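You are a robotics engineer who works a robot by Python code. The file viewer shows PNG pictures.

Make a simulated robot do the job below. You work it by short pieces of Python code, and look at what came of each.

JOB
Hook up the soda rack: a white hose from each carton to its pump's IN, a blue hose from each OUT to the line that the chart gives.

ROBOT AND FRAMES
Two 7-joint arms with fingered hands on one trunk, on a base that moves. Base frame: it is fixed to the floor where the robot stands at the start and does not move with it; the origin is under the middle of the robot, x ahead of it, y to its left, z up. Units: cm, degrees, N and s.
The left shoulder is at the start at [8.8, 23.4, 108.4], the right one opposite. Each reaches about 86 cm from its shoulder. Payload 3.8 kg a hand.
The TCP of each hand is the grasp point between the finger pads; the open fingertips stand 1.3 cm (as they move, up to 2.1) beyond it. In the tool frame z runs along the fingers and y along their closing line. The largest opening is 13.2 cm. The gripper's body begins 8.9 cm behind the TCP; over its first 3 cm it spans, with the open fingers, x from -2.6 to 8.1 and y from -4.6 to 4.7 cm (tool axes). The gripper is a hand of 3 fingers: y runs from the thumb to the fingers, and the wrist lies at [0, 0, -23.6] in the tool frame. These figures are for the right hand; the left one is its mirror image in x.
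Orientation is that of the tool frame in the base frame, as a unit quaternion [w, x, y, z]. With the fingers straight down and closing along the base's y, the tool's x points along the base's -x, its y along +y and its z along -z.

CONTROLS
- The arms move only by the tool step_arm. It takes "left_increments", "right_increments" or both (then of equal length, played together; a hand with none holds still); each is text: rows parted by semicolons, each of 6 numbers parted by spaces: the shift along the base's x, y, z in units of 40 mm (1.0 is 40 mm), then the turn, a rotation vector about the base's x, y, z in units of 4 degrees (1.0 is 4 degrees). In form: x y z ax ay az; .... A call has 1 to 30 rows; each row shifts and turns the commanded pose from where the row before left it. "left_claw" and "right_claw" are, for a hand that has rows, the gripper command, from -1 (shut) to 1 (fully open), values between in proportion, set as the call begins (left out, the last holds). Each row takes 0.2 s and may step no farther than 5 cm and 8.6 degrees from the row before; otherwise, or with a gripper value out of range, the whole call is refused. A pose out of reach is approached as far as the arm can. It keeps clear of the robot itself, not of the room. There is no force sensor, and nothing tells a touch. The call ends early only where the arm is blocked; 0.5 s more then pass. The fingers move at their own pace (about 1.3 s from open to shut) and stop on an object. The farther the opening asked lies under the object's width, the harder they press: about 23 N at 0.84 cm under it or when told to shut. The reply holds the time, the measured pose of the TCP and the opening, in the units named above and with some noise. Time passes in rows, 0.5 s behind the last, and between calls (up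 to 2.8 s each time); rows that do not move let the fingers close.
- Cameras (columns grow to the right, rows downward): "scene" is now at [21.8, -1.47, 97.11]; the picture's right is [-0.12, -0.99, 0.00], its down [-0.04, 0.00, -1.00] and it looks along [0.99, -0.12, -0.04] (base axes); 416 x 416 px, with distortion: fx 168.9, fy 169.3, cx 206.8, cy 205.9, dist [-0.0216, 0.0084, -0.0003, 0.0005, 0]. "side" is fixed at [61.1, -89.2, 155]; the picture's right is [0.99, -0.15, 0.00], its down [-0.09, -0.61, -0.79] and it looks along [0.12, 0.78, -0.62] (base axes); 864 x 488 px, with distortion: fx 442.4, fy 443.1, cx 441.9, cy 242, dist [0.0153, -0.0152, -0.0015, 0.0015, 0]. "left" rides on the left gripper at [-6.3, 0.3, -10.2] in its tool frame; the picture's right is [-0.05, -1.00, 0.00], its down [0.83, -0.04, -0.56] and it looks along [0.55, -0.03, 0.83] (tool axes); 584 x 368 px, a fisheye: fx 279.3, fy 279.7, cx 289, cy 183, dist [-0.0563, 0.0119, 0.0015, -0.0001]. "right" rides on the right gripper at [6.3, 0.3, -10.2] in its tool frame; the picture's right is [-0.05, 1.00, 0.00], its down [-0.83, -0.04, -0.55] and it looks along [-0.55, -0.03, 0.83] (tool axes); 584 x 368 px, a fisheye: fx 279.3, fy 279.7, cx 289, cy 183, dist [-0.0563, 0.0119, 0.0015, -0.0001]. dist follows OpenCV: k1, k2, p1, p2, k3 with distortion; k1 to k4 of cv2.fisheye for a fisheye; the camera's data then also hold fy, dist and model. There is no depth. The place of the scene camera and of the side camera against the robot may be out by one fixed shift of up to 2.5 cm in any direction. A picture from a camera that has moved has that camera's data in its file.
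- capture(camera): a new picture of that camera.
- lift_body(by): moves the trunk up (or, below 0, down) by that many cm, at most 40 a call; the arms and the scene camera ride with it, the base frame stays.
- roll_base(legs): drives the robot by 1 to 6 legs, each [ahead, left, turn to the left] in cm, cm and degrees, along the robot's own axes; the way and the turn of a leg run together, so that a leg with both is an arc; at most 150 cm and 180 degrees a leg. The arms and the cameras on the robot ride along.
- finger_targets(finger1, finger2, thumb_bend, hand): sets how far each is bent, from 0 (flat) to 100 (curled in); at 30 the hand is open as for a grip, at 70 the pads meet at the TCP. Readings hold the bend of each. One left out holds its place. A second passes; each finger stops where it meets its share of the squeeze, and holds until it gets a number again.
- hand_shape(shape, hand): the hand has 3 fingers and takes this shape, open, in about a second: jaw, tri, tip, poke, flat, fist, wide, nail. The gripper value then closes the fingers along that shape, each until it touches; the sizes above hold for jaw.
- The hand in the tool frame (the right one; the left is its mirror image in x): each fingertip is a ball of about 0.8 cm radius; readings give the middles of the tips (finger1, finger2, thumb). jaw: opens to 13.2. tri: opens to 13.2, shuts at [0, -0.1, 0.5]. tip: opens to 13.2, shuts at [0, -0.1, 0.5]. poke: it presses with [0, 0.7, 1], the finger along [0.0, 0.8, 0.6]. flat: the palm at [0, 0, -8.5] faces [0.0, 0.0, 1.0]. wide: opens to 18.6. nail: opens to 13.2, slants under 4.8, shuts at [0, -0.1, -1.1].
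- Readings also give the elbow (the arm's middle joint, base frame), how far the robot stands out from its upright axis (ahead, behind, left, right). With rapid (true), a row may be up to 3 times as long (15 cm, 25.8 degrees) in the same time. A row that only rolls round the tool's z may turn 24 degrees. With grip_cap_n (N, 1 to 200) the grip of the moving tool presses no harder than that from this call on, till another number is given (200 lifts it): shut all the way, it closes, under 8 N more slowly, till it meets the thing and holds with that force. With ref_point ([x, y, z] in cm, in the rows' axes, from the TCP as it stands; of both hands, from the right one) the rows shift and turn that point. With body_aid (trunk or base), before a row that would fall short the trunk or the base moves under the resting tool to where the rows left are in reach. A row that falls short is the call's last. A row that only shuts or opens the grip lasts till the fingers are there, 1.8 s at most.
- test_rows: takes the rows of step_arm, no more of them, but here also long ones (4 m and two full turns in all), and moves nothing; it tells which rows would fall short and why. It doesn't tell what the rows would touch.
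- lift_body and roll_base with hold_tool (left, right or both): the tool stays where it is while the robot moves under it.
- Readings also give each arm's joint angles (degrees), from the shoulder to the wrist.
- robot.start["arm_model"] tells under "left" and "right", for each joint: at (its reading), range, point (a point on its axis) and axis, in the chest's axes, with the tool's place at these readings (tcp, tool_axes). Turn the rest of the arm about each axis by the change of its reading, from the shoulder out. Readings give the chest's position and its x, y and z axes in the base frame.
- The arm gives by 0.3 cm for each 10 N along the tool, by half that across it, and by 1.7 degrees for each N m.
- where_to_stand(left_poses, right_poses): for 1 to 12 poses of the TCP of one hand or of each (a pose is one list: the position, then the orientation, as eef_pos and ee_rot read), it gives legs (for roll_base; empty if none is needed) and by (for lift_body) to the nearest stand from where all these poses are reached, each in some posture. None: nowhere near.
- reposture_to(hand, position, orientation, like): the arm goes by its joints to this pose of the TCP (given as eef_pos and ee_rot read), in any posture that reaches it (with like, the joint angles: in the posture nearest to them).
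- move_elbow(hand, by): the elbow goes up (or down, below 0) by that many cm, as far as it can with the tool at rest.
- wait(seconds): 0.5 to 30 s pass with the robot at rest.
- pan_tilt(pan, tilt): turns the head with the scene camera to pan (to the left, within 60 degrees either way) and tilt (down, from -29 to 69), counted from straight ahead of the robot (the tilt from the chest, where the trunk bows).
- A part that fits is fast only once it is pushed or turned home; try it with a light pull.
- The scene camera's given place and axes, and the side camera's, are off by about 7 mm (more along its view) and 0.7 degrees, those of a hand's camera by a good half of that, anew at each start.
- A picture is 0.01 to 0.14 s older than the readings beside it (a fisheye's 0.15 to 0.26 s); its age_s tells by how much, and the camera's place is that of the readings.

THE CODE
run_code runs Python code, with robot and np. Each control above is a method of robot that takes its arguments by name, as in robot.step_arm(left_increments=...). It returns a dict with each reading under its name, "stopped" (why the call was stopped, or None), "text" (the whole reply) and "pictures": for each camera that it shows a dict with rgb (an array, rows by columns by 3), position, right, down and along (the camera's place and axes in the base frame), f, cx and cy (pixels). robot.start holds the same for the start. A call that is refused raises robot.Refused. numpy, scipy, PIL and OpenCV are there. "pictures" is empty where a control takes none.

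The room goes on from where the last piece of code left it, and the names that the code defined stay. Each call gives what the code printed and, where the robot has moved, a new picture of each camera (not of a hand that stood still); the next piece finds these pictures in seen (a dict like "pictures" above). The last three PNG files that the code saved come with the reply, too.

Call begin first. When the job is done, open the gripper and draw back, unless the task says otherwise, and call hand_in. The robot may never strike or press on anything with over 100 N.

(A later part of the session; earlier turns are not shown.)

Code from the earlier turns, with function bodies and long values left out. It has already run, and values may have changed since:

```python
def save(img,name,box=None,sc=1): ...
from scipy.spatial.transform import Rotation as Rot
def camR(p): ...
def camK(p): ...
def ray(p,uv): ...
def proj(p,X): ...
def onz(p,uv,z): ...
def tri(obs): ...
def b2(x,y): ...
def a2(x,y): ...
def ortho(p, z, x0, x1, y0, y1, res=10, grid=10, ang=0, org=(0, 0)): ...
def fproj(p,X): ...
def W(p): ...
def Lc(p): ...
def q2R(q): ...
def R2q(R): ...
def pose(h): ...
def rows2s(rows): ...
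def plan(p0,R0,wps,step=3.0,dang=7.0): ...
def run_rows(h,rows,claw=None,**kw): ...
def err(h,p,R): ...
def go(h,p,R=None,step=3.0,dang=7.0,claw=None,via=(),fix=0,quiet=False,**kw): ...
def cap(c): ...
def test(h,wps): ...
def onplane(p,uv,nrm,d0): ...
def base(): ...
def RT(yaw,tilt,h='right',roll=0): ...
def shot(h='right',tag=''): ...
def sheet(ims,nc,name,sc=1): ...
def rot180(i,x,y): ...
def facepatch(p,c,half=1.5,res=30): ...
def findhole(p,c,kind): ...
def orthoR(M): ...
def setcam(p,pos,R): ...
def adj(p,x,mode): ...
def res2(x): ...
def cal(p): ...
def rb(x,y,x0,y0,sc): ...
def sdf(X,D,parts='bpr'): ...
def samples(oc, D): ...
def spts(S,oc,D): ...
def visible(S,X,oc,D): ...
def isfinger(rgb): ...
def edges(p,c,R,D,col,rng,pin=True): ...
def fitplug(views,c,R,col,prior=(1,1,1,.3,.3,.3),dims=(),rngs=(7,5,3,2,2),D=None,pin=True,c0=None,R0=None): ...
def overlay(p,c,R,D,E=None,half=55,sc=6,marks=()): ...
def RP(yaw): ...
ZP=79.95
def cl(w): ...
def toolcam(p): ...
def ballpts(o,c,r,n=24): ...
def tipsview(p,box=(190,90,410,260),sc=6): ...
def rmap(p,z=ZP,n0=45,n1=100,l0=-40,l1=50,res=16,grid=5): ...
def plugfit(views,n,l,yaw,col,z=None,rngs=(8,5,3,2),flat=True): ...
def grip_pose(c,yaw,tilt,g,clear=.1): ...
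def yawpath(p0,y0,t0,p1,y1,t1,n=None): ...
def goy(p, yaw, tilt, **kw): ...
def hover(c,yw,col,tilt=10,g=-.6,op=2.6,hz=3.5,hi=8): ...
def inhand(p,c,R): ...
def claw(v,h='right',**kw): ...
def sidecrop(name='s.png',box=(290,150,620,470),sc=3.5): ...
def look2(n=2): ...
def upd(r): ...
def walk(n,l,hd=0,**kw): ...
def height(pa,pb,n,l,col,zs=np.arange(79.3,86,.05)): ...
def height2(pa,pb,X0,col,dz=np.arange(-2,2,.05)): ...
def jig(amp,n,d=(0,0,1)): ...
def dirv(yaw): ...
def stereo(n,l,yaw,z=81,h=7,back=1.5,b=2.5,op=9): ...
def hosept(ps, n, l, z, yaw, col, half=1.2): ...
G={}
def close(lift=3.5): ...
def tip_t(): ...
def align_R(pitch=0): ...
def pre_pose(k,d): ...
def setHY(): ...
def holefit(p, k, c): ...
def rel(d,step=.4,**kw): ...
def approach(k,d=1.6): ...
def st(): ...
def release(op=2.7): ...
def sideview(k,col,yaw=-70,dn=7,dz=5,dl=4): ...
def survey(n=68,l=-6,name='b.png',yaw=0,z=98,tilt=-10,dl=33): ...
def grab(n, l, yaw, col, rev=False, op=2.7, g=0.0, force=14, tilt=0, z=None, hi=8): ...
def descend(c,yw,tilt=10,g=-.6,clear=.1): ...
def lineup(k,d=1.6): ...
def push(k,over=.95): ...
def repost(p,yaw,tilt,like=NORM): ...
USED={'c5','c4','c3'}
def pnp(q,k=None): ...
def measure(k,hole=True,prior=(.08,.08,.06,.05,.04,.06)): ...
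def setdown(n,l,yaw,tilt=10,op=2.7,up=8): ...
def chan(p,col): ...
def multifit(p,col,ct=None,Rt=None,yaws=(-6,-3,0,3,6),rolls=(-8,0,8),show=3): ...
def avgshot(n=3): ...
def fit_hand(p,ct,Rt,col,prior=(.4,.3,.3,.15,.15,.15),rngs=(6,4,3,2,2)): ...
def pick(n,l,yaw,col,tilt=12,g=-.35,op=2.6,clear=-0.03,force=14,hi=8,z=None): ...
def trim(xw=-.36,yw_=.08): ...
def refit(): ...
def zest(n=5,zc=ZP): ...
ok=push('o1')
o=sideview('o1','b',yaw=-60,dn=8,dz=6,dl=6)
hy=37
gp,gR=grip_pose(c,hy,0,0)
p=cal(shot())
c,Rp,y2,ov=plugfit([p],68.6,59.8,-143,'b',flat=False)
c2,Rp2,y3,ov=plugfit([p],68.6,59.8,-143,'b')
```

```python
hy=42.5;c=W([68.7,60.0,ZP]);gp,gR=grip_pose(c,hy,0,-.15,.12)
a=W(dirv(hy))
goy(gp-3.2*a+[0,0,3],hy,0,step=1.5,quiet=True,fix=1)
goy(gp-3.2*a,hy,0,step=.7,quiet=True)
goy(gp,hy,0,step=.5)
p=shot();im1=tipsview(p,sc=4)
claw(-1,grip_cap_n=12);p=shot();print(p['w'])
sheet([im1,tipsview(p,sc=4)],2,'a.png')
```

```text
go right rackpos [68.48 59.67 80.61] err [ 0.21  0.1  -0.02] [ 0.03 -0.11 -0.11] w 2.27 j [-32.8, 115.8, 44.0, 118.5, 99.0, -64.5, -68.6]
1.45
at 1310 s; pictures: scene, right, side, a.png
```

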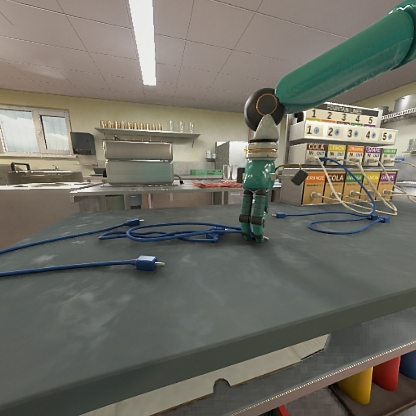

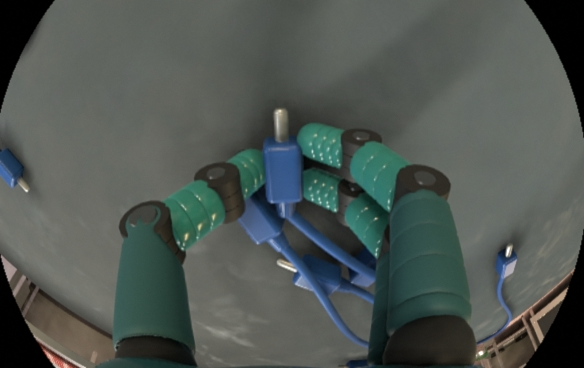

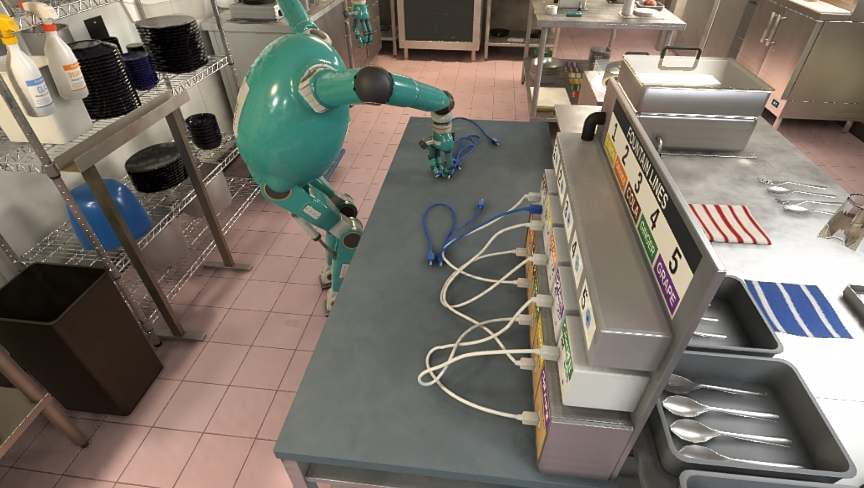

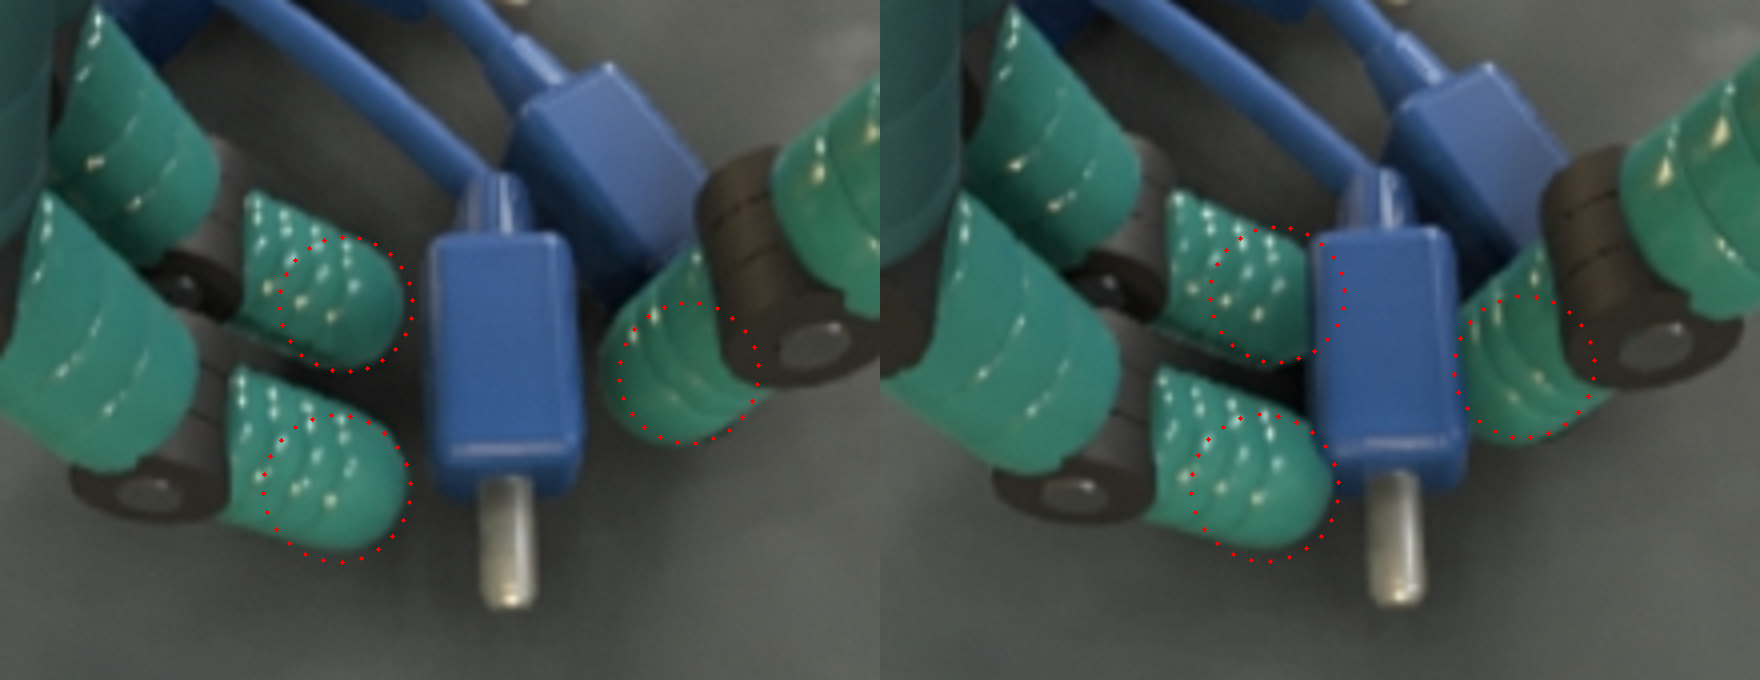

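```python
goy(W([67.5,59.5,83.2]),42.5,0,step=1,quiet=True)
goy(W([60,55,83]),65,0,step=1.2,dang=5)
goy(W([60,55,80.7]),65,0,step=.6,quiet=True)
claw(cl(2.8),grip_cap_n=200);upd(robot.wait(seconds=.5))
goy(W([60,55,88]),65,0,step=1.5,quiet=True)
goy(W([64,62,94]),0,-10,claw=1,quiet=True);p=cal(shot())
save(rmap(p,n0=54,n1=86,l0=44,l1=90,res=32),'c.png')
```

```text
go right rackpos [59.97 55.05 83.04] err [ 0.01 -0.06 -0.04] [0.06 0.15 0.35] w 1.44 j [-32.1, 92.3, 54.2, 137.3, 92.4, -81.8, -87.7]
at 1321 s; pictures: scene, right, side, c.png
```

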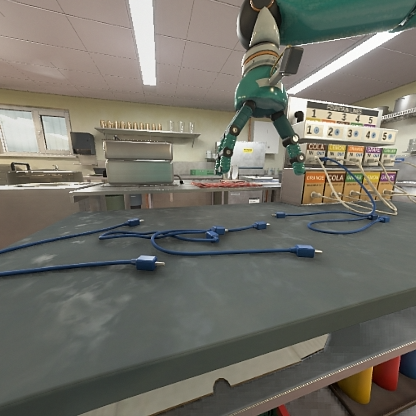

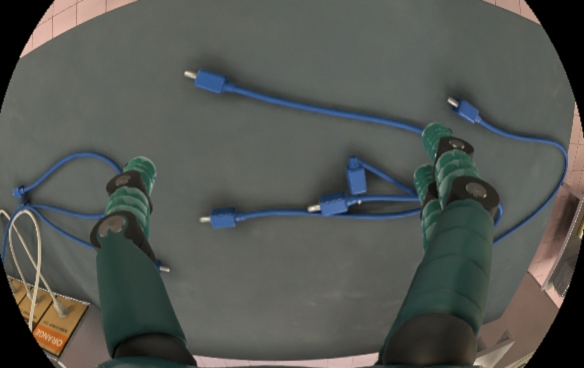

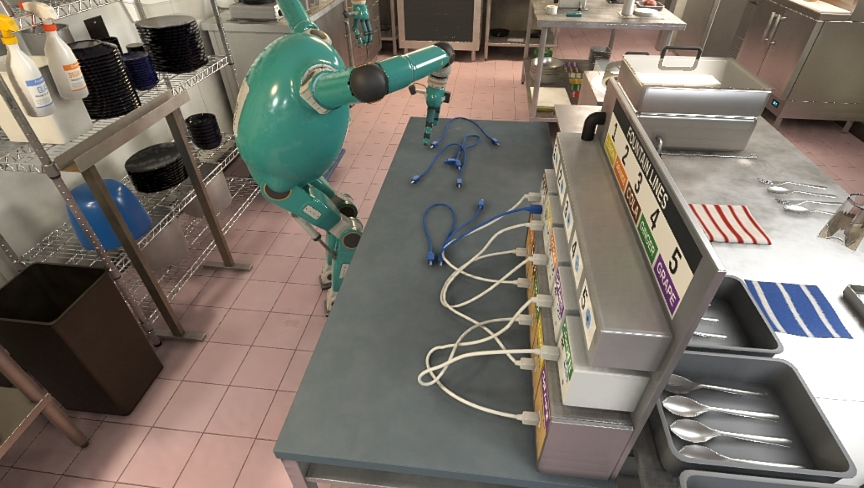

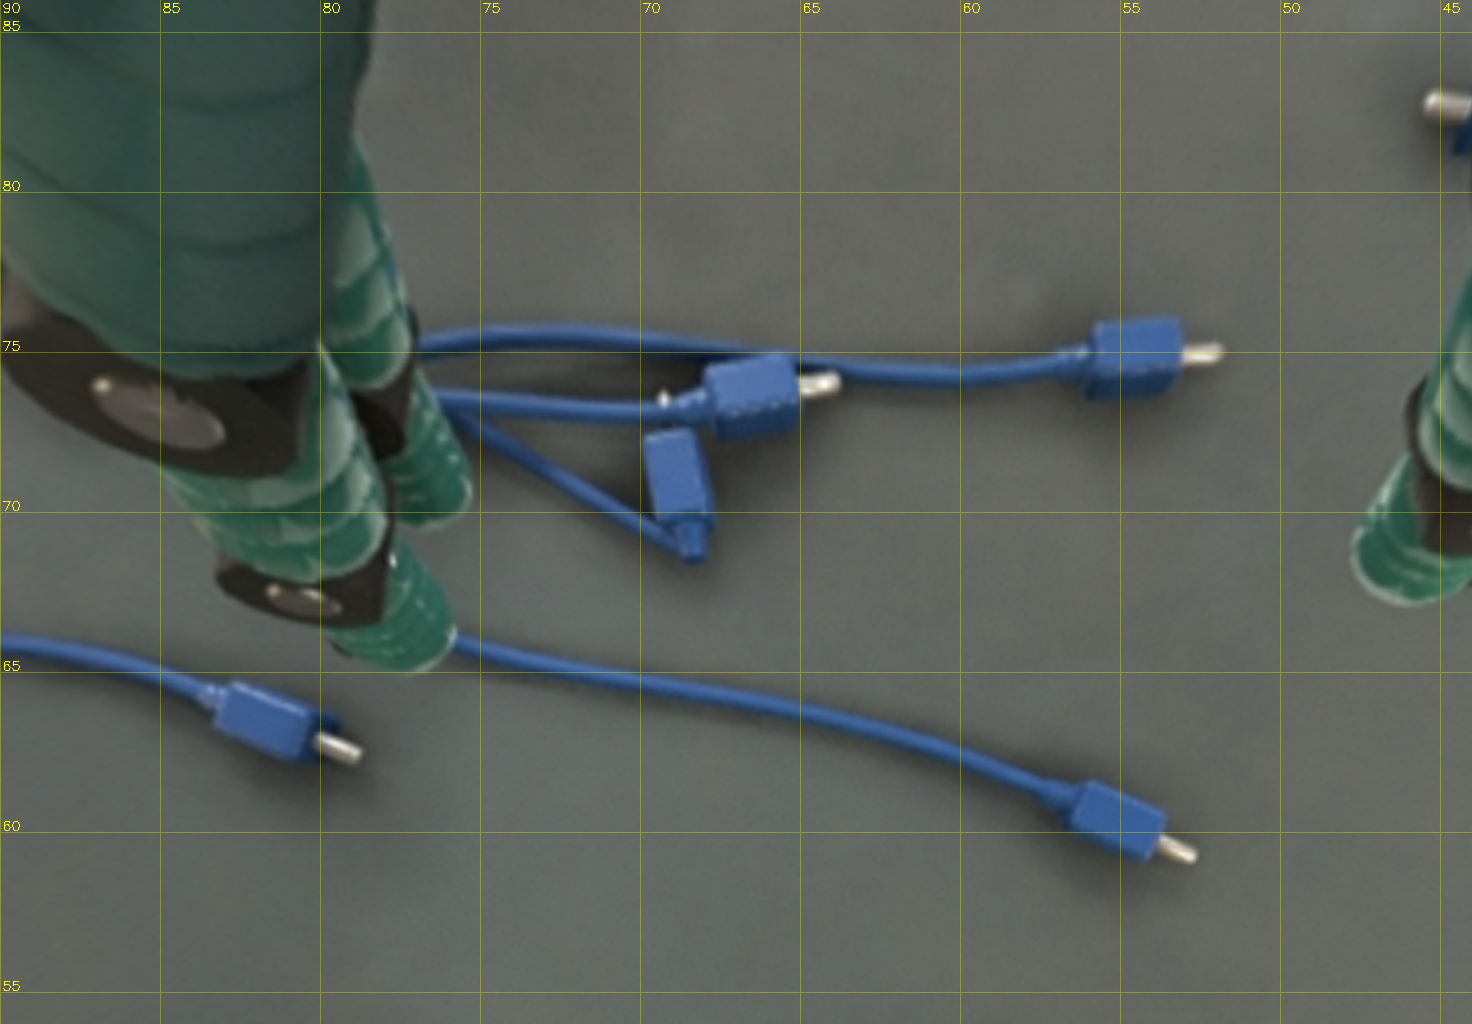

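```python
goy(W([72,57,92]),-60,10,claw=cl(2.6),quiet=True)
pick(74.8,54.5,-86,'b',tilt=14)
z1=zest(1);G['z0']=.5*G['z0']+.5*z1
sheet(G['ov'],2,'a.png')
```

```text
go right rackpos [74.53 56.49 84.4 ] err [ 0.02 -0.03 -0.06] [ 0.1  -0.11 -0.23] w 2.64 j [-35.1, 124.0, 49.4, 105.2, 99.3, -78.2, 55.4]
plug [74.82 54.77 79.98] [-86.43   1.26  -0.03] n 44 rms 0.25
down: err [-0.09 -0.18 -0.02]
expected [-0.4   0.03  0.91]
in hand [-0.58 -0.04  0.9 ] ypr [0.62 5.19 1.  ] n 41 rms 0.19 tip [-3.26 -0.01  1.63]
in hand [-0.6  -0.04  0.91] ypr [0.66 5.56 1.11] n 41 rms 0.18 tip [-3.27 -0.01  1.66]
in hand [-0.24  0.1   0.83] ypr [0.92 5.65 1.25] n 41 rms 0.17 tip [-2.92  0.14  1.58]
z in hand [1.01] 1.01
at 1332 s; pictures: scene, right, side, a.png
```

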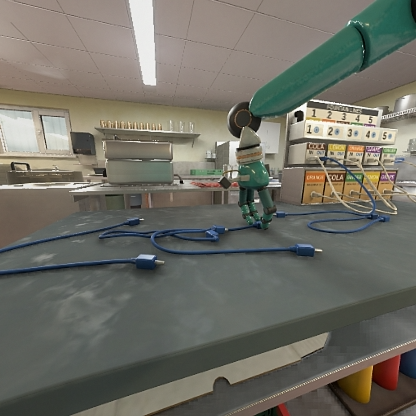

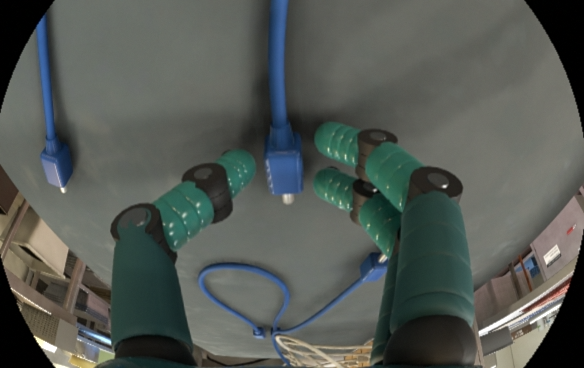

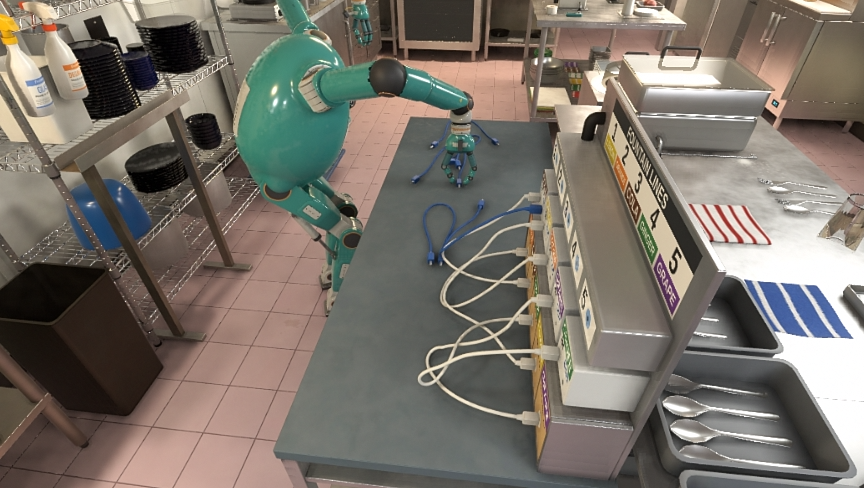

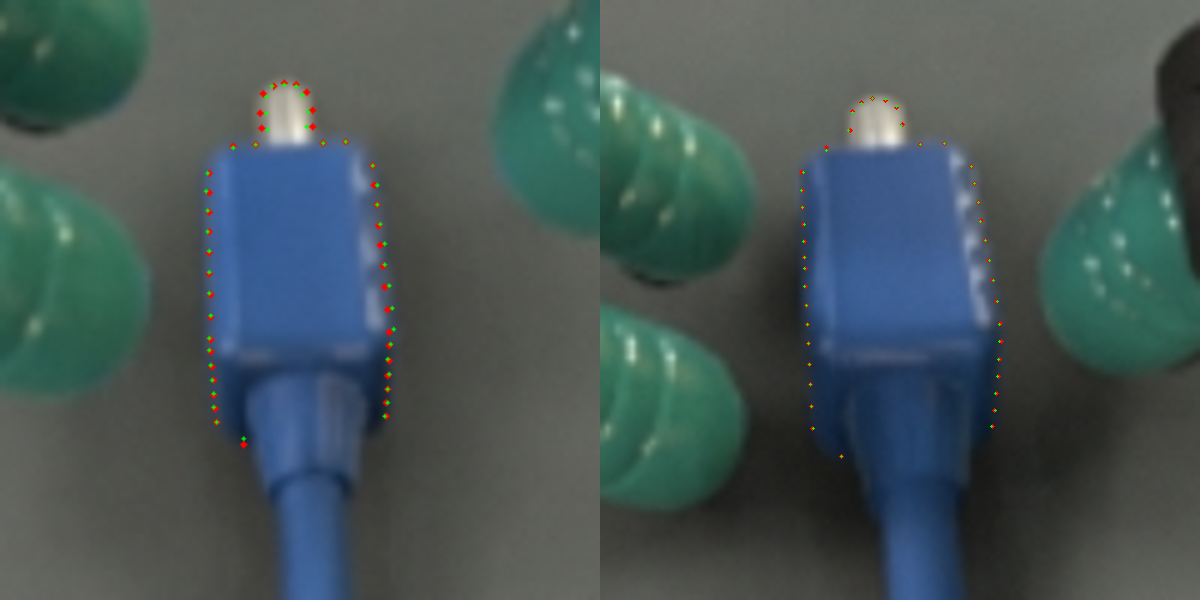

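```python
G['z0']=.89
close(4)
ims=[]
goy(W([73,58,96]),-70,15,step=2,quiet=True);ims.append(cap('scene')['rgb'])
goy(W([71,60,110]),-30,35,step=1.5,quiet=True);ims.append(cap('scene')['rgb'])
goy(W([70,60,124]),-5,55,step=1.5,quiet=True);ims.append(cap('scene')['rgb'])
goy(W([70,58,141]),0,72,step=1.2);upd(robot.wait(seconds=1));ims.append(cap('scene')['rgb'])
sheet([i[20:300,100:360] for i in ims],4,'b.png',1.8)
```

```text
w 1.38
in hand [-0.36  0.19  0.91] ypr [ 3.07  5.88 -0.01] n 22 rms 0.37 tip [-3.03  0.34  1.67]
w 1.38
in hand [-0.38  0.19  0.9 ] ypr [ 2.01  7.93 -1.29] n 21 rms 0.30 tip [-3.03  0.29  1.75]
go right rackpos [ 70.02  58.16 140.99] err [-0.06 -0.15  0.01] [ 0.25 -0.    0.4 ] w 1.3 j [20.6, 125.3, 79.0, 98.9, 74.2, -108.4, -41.5]
at 1347 s; pictures: scene, right, side, a.png, b.png
```

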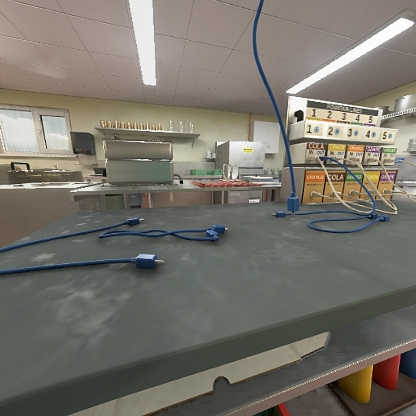

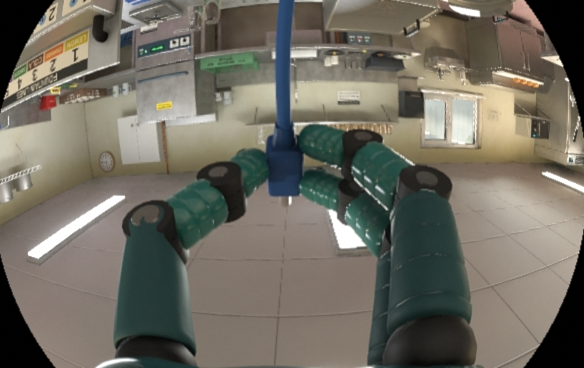

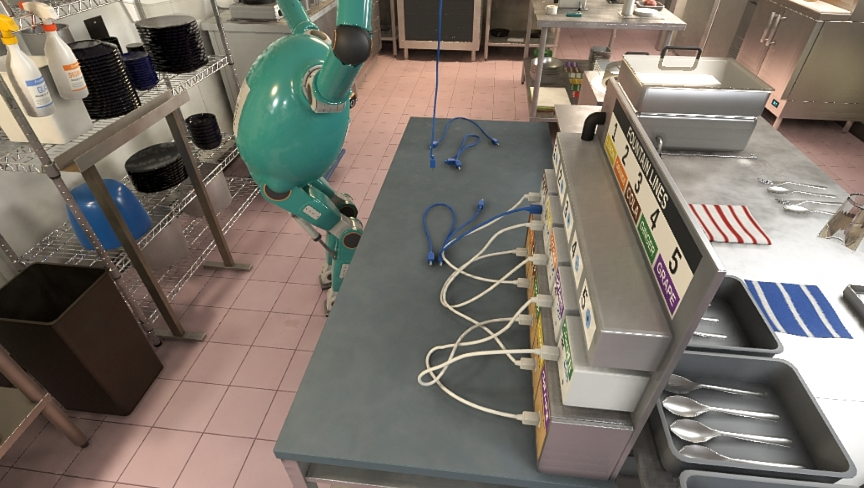

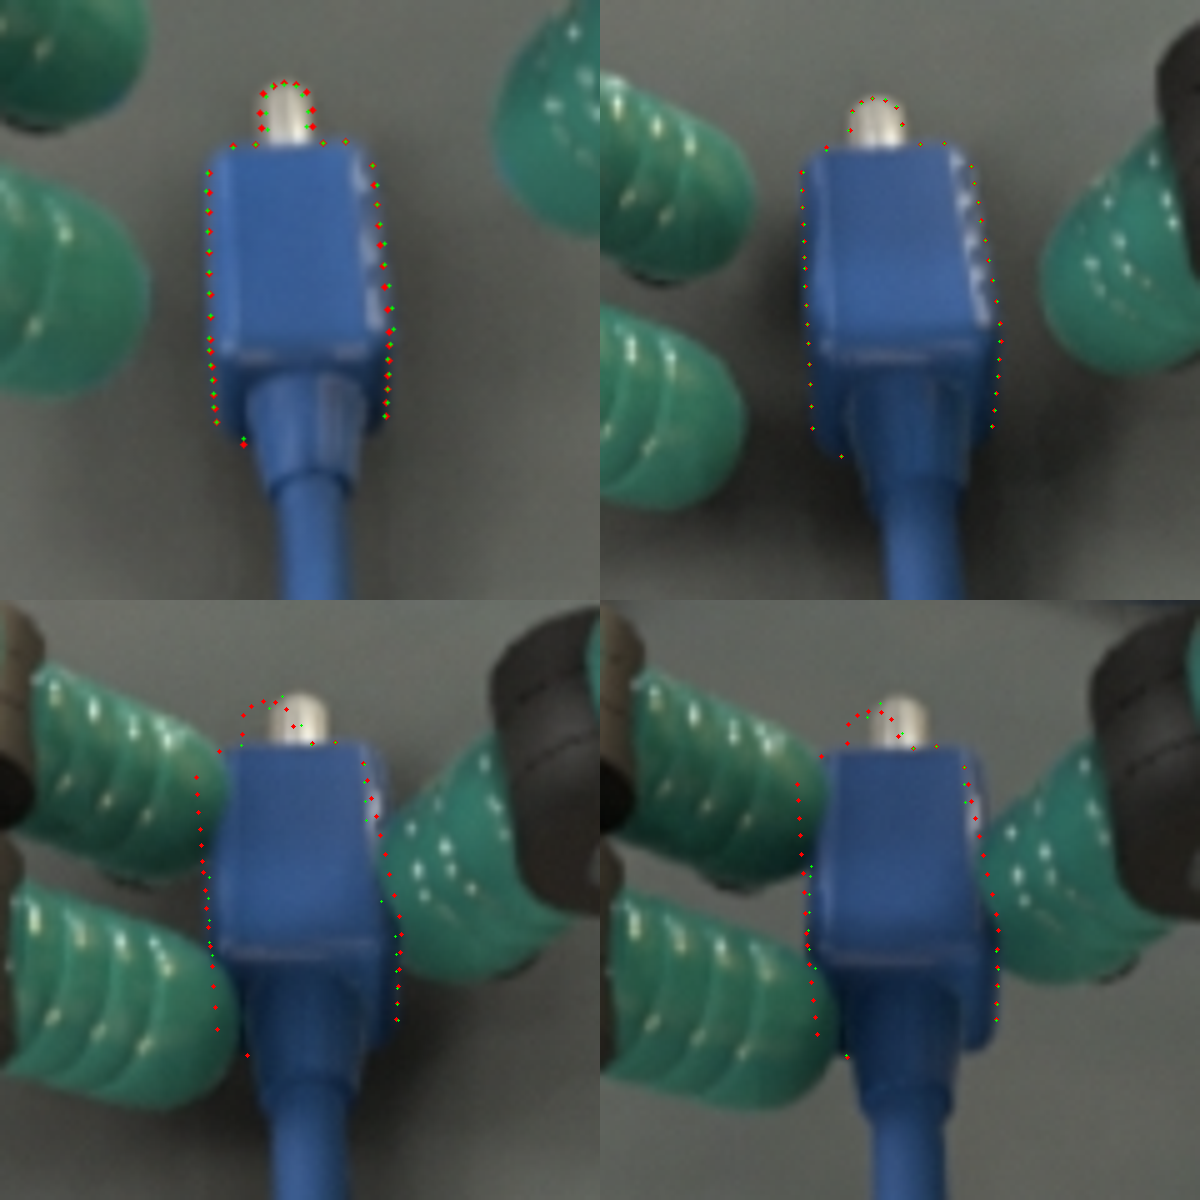

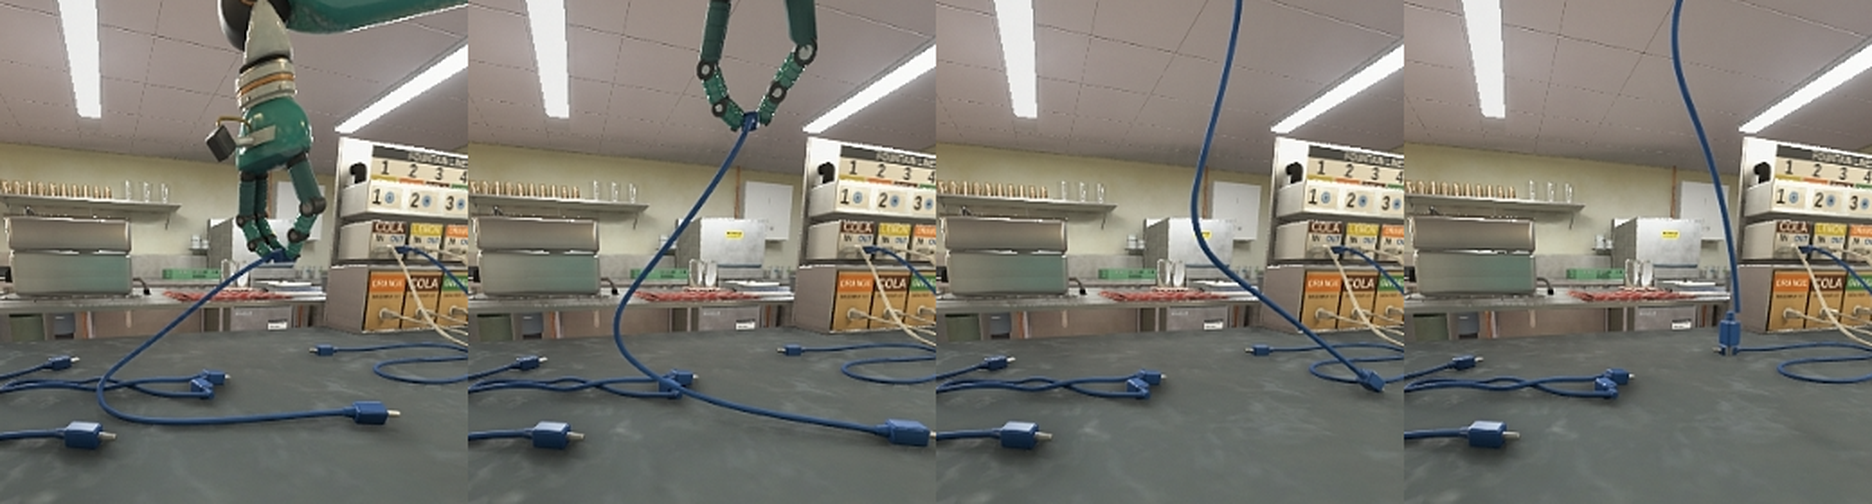

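```python
r=walk(10.5,78,25)
r=walk(10.5,-3,25);print(r['stopped'])
upd(robot.wait(seconds=5))
print(Lc(pose('right')[0]))
```

```text
base (array([10.25, 77.96]), 25.299999999999997) hand [ 63.41  58.15 140.97]
base (array([10.91, -3.67]), 25.0) hand [ 63.53 -23.66 140.93]
None
[ 63.63 -23.66 140.96]
at 1364 s; pictures: scene, right, left, side
```

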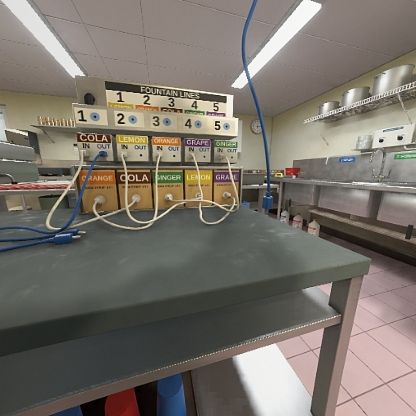

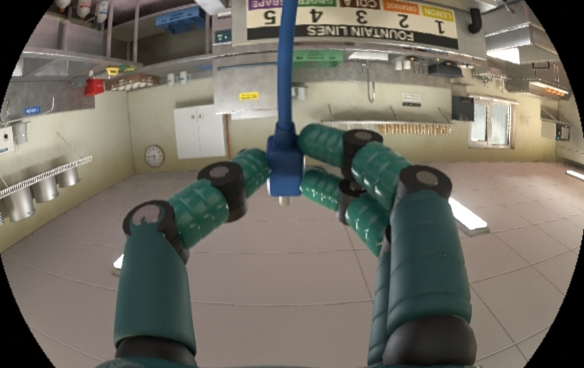

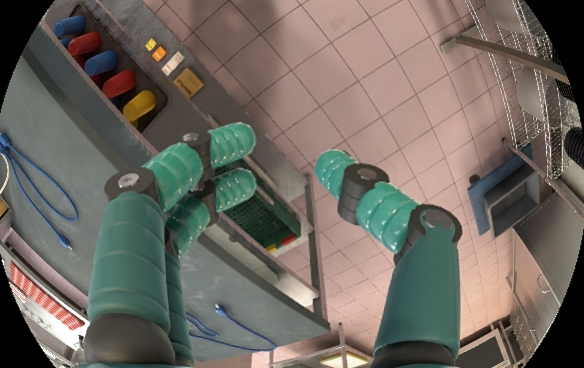

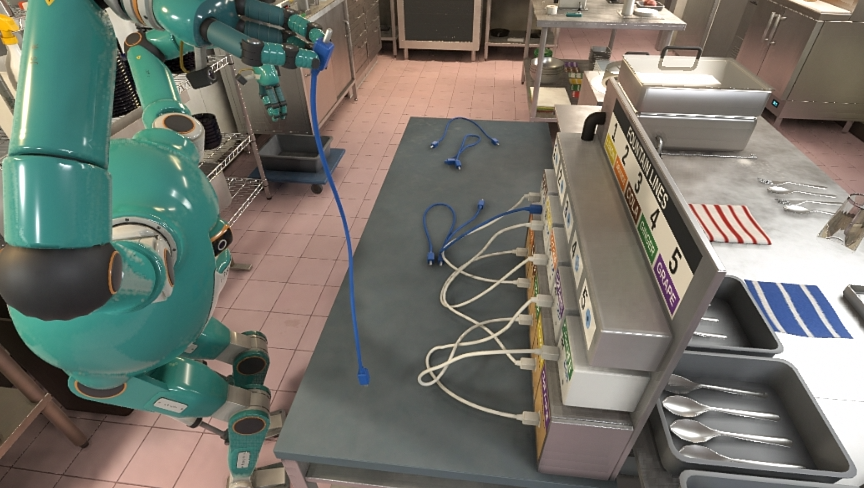

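```python
ims=[]
goy(W([63,-22,134.5]),0,70,step=1,quiet=True);ims.append(cap('side')['rgb'])
goy(W([64,-13,130]),0,64,step=1.2);ims.append(cap('side')['rgb'])
walk(16,12,25,hold_tool='right')
goy(W([69,-5,121]),0,50,step=1.2);ims.append(cap('side')['rgb'])
goy(W([77,-5,110]),0,28,step=1.2);ims.append(cap('side')['rgb'])
sheet([i[130:470,280:560] for i in ims],4,'b.png',1.6)
```

```text
go right rackpos [ 64.01 -12.98 130.16] err [-0.01 -0.01 -0.16] [-0.1   0.22  0.26] w 1.23 j [13.0, 131.4, 72.6, 112.3, 83.1, -103.2, -16.3]
base (array([13.77,  6.17]), 25.1) hand [ 63.98 -13.09 130.17]
go right rackpos [ 69.05  -4.88 120.95] err [-0.08 -0.11  0.05] [ 0.1   0.07 -0.21] w 1.23 j [10.8, 125.0, 65.8, 115.8, 90.4, -99.9, -15.7]
go right rackpos [ 76.98  -4.99 110.06] err [ 0.02 -0.02 -0.06] [-0.08  0.14 -0.04] w 1.23 j [-6.6, 128.2, 58.7, 98.3, 99.8, -87.6, -27.9]
at 1380 s; pictures: scene, right, left, side, b.png
```

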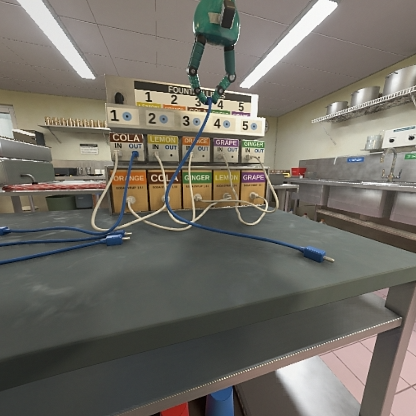

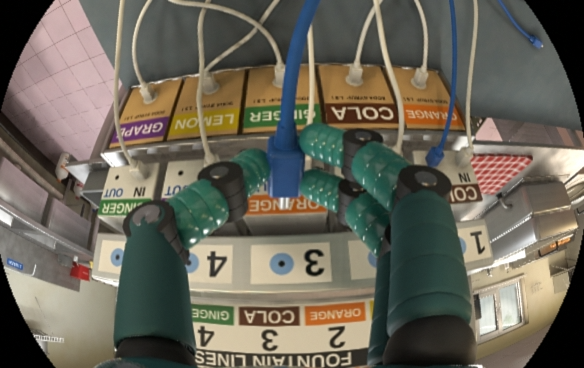

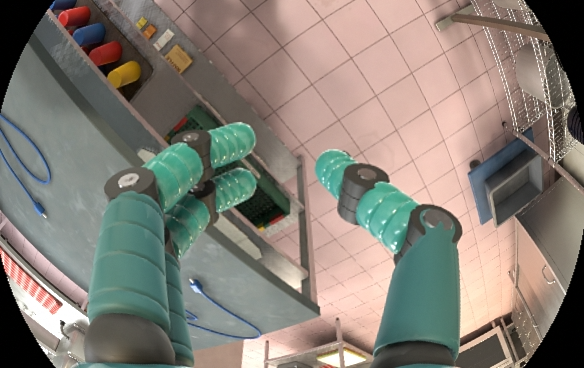

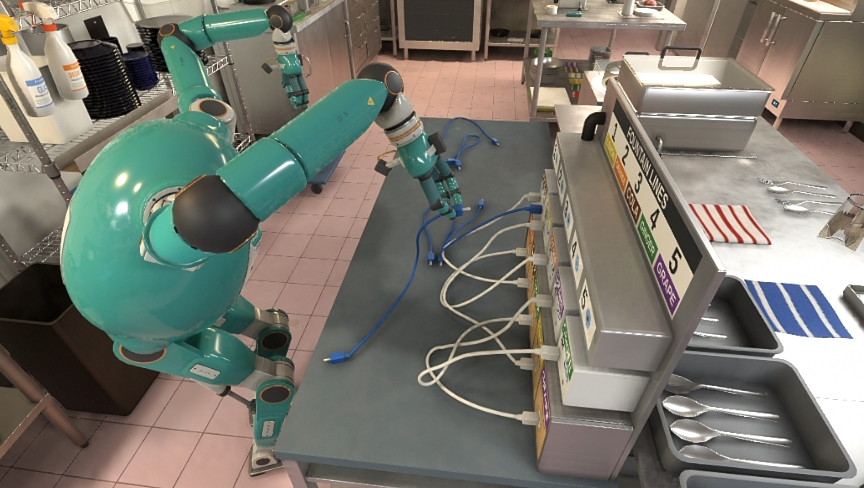

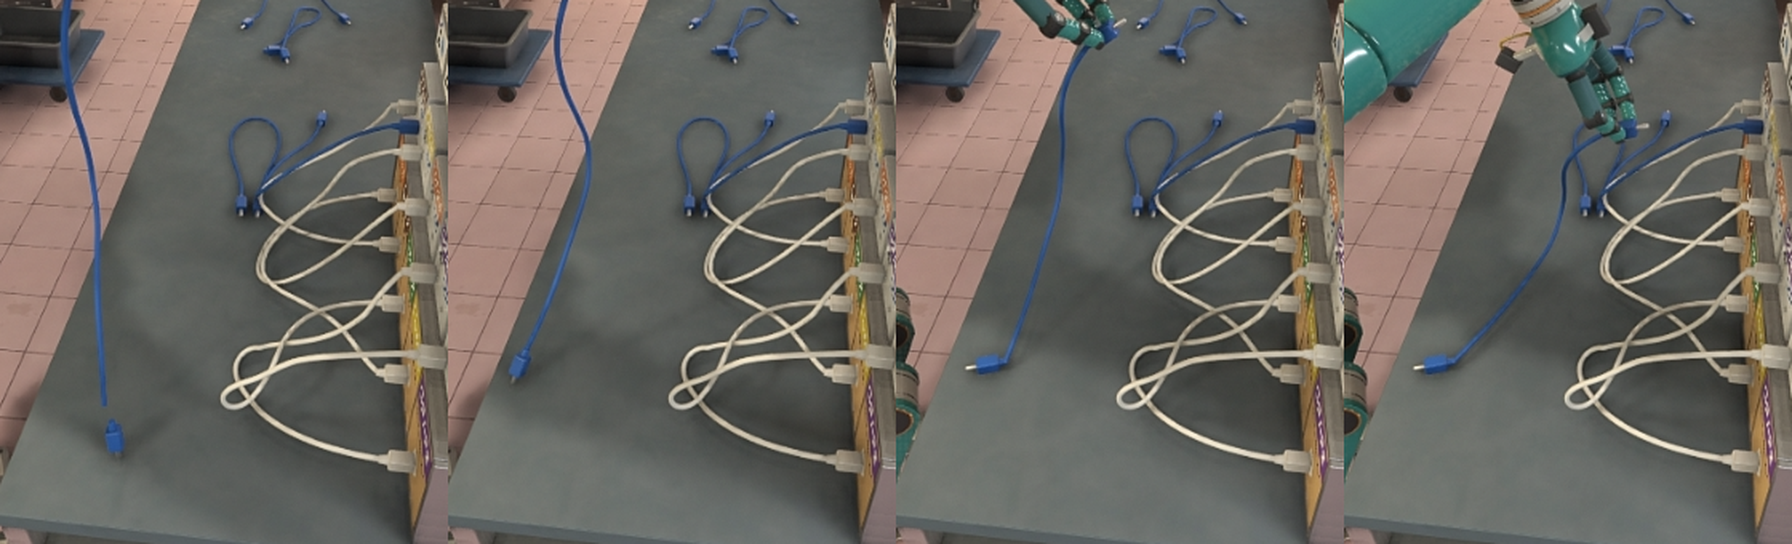

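```python
print([ (j['at'],j['range']) for j in (robot.start['arm_model']['right'].get('joints') or [])] or robot.start['arm_model']['right'])
goy(W([82,-6,105]),0,15,step=1.2,quiet=True)
r=walk(20.5,16,25,hold_tool='right');print(r['stopped'])
goy(W([86,-8.4,99.8]),0,12,step=1.2)
G['ct']=np.array([-.4,.08,.89]);G['Rt']=RT(0,10).T@RP(0)@Rot.from_euler('ZYX',[-4,2,0],degrees=True).as_matrix()
o=multifit(avgshot(2),'b');save(o,'a.png')
```

```text
{'at': [96.44, 81.9, -35.57, 128.9, 112.92, -108.5, -14.56], 'range': [[-66.0, 170.0], [-23.0, 147.0], [-147.0, 147.0], [2.0, 144.0], [-164.0, 164.0], [-115.0, 115.0], [-172.0, 172.0]], 'point': [[2.0, -17.39, 0.0], [4.03, -23.62, 2.17], [8.13, -31.84, 5.19], [18.99, -49.55, 14.49], [21.43, -41.85, 20.34], [22.82, -23.28, 28.25], [25.31, -23.28, 23.34]], 'axis': [[0.0, -0.9553, 0.2955], [0.1121, -0.2937, -0.9493], [0.4245, -0.8496, 0.3129], [-0.7961, -0.1855, 0.5761], [0.0691, 0.9177, 0.3911], [0.8638, -0.2512, 0.4368], [0.4514, 0.0005, -0.8923]], 'slides': [False, False, False, False, False, False, False], 'tcp': [33.49, -23.27, 7.16], 'tool_axes': [[-0.8923, -0.0003, -0.4514], [-0.0005, 1.0, 0.0003], [0.4514, 0.0005, -0.8923]]}
base (array([20.12, 15.82]), 24.9) hand [ 81.84  -6.15 105.09]
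None
go right rackpos [86.08 -8.43 99.64] err [-0.07  0.05  0.16] [-0.06  0.16  0.31] w 1.21 j [-12.1, 115.5, 49.2, 88.7, 103.8, -87.4, -49.9]
score 20.1 [-0.43  0.08  0.91] [-5.06 -0.27 -2.17] n 35 tip [-3.16 -0.17  1.38]
score 19.9 [-0.44  0.08  0.92] [-5.02 -0.47 -2.18] n 33 tip [-3.17 -0.17  1.38]
score 19.9 [-0.44  0.08  0.92] [-5.05 -0.47 -2.21] n 34 tip [-3.17 -0.17  1.38]
at 1387 s; pictures: scene, right, left, side, a.png
```

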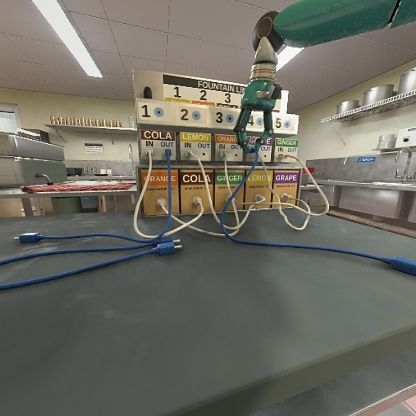

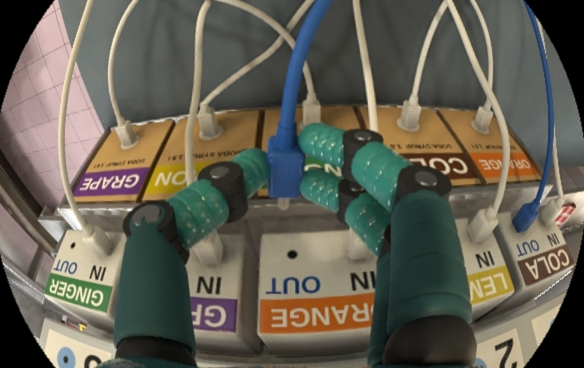

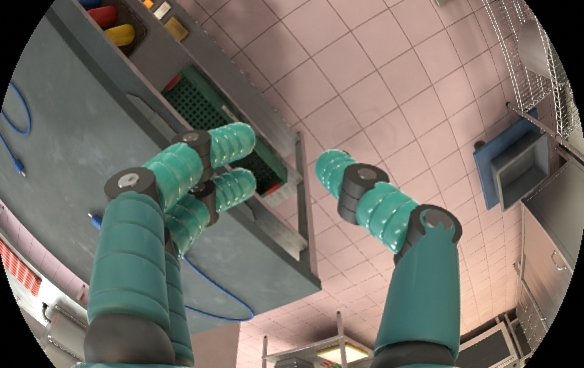

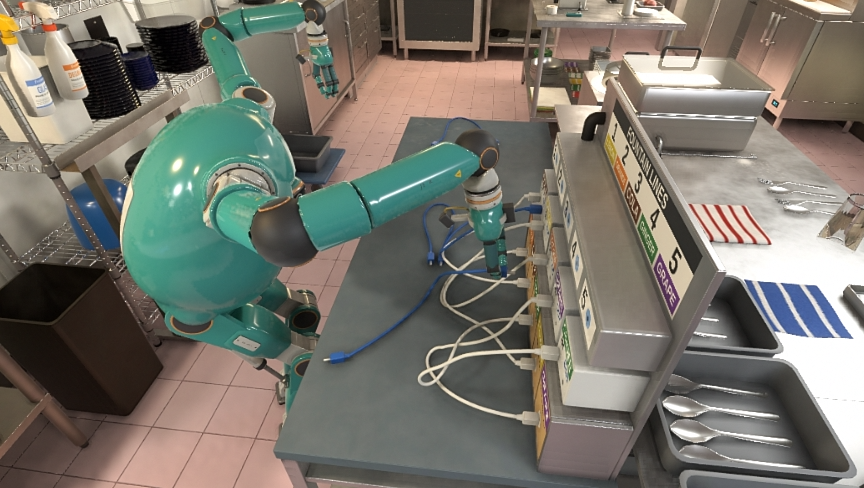

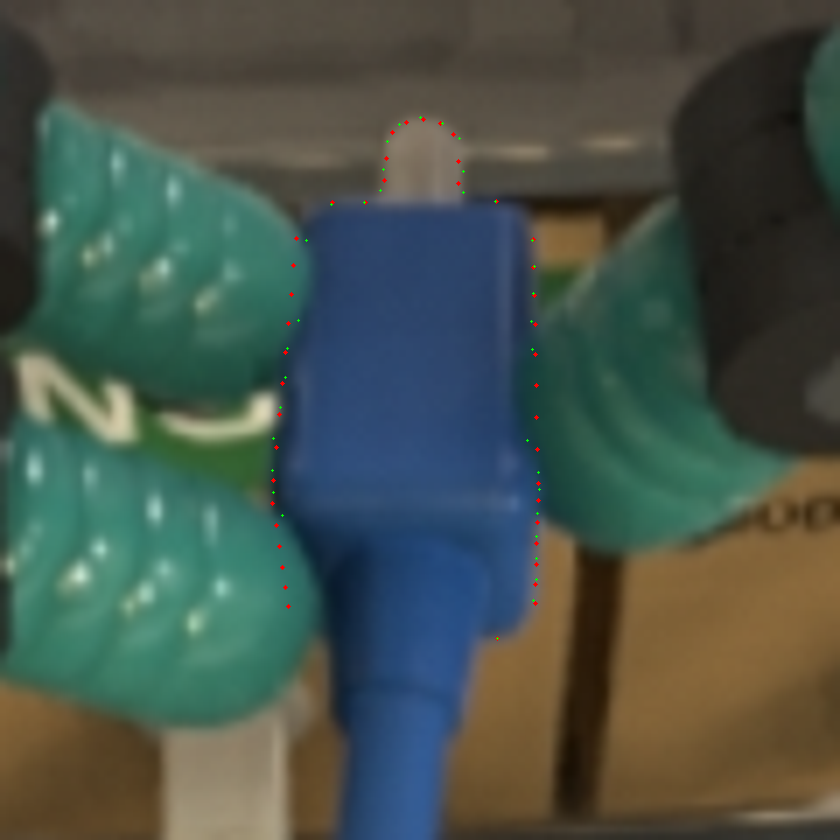

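```python
def plugin(k,op=2.2,view=True):
    e=lineup(k);print(e);save(G['im'],'b.png')
    if np.hypot(e[1],e[2])<.13:
        ok=push(k);print(ok)
        if ok:
            USED.add(k);release(op)
            if view: o=sideview(k,G['col'],yaw=-60,dn=8,dz=6,dl=6);save(o,'a.png')
        return ok
plugin('o3')
```

```text
in hand [-0.41  0.08  0.89] ypr [-5.   -0.25 -2.23] n 33 rms 0.19 tip [-3.14 -0.16  1.36]
go right rackpos [90.91 -8.46 99.27] err [ 0.07 -0.11 -0.01] [-0.02  0.15  0.19] w 1.17 j [-21.2, 126.6, 46.3, 70.6, 114.7, -81.7, -66.5]
in hand [-0.4   0.09  0.9 ] ypr [-5.04 -0.36 -2.27] n 31 rms 0.24 tip [-3.13 -0.16  1.36]
pnp ['o5', 'o3'] shift [ 0.01  0.03 -0.01] res 0.02
tip - hole [-1.7   0.09 -0.06] axis yaw -0.2 pitch 0.3 w 1.17
in hand [-0.4   0.09  0.89] ypr [-4.53 -0.34 -2.55] n 31 rms 0.23 tip [-3.13 -0.13  1.36]
pnp ['o4', 'o5', 'o3'] shift [-0.05 -0.11 -0.02] res 0.05
tip - hole [-1.37  0.01 -0.01] axis yaw 0.3 pitch 0.3 w 1.17
[-1.37  0.01 -0.01]
in hand [-0.4  0.1  0.9] ypr [-3.64  0.25 -2.35] n 23 rms 0.21 tip [-3.13 -0.08  1.39]
pnp ['o2', 'o4', 'o5'] shift [-0.08  0.03 -0.05] res 0.01
tip - hole [ 0.76  0.05 -0.  ] axis yaw 1.3 pitch -0.5 w 1.22
tcp [94.24 -8.42 99.32] tilt 9.08 cam [ 86.46  -9.05 108.4 ] w 1.28
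in hand [-0.44  0.09  0.9 ] ypr [-5.06  0.23 -2.38] n 18 rms 0.18 tip [-3.16 -0.15  1.39]
pnp ['o2', 'o4'] shift [0.01 0.07 0.06] res 0.01
tip - hole [ 1.69 -0.04 -0.01] axis yaw 0.1 pitch -1.2 w 1.28
tcp [93.78 -8.58 99.17] tilt 10.25 cam [ 85.75  -8.97 108.23] w 1.17
in hand [-0.54  0.14  0.91] ypr [-4.46  0.6  -1.98] n 19 rms 0.22 tip [-3.26 -0.07  1.42]
pnp ['o2', 'o4', 'o5'] shift [ 0.06 -0.02 -0.02] res 0.02
tip - hole [ 1.31  0.02 -0.03] axis yaw 0.5 pitch -0.4 w 1.18
tcp [93.97 -8.65 99.5 ] tilt 9.09 cam [ 86.16  -8.8  108.4 ] w 1.2
depth in / home / pulled 0.76 1.69 1.31
True
seat o3 gap 0.04 [-1.4   0.03 -0.04] [-0.84  0.44 -8.39] n 32 rms 0.26
at 1409 s; pictures: scene, right, side, b.png, c.png, a.png
```

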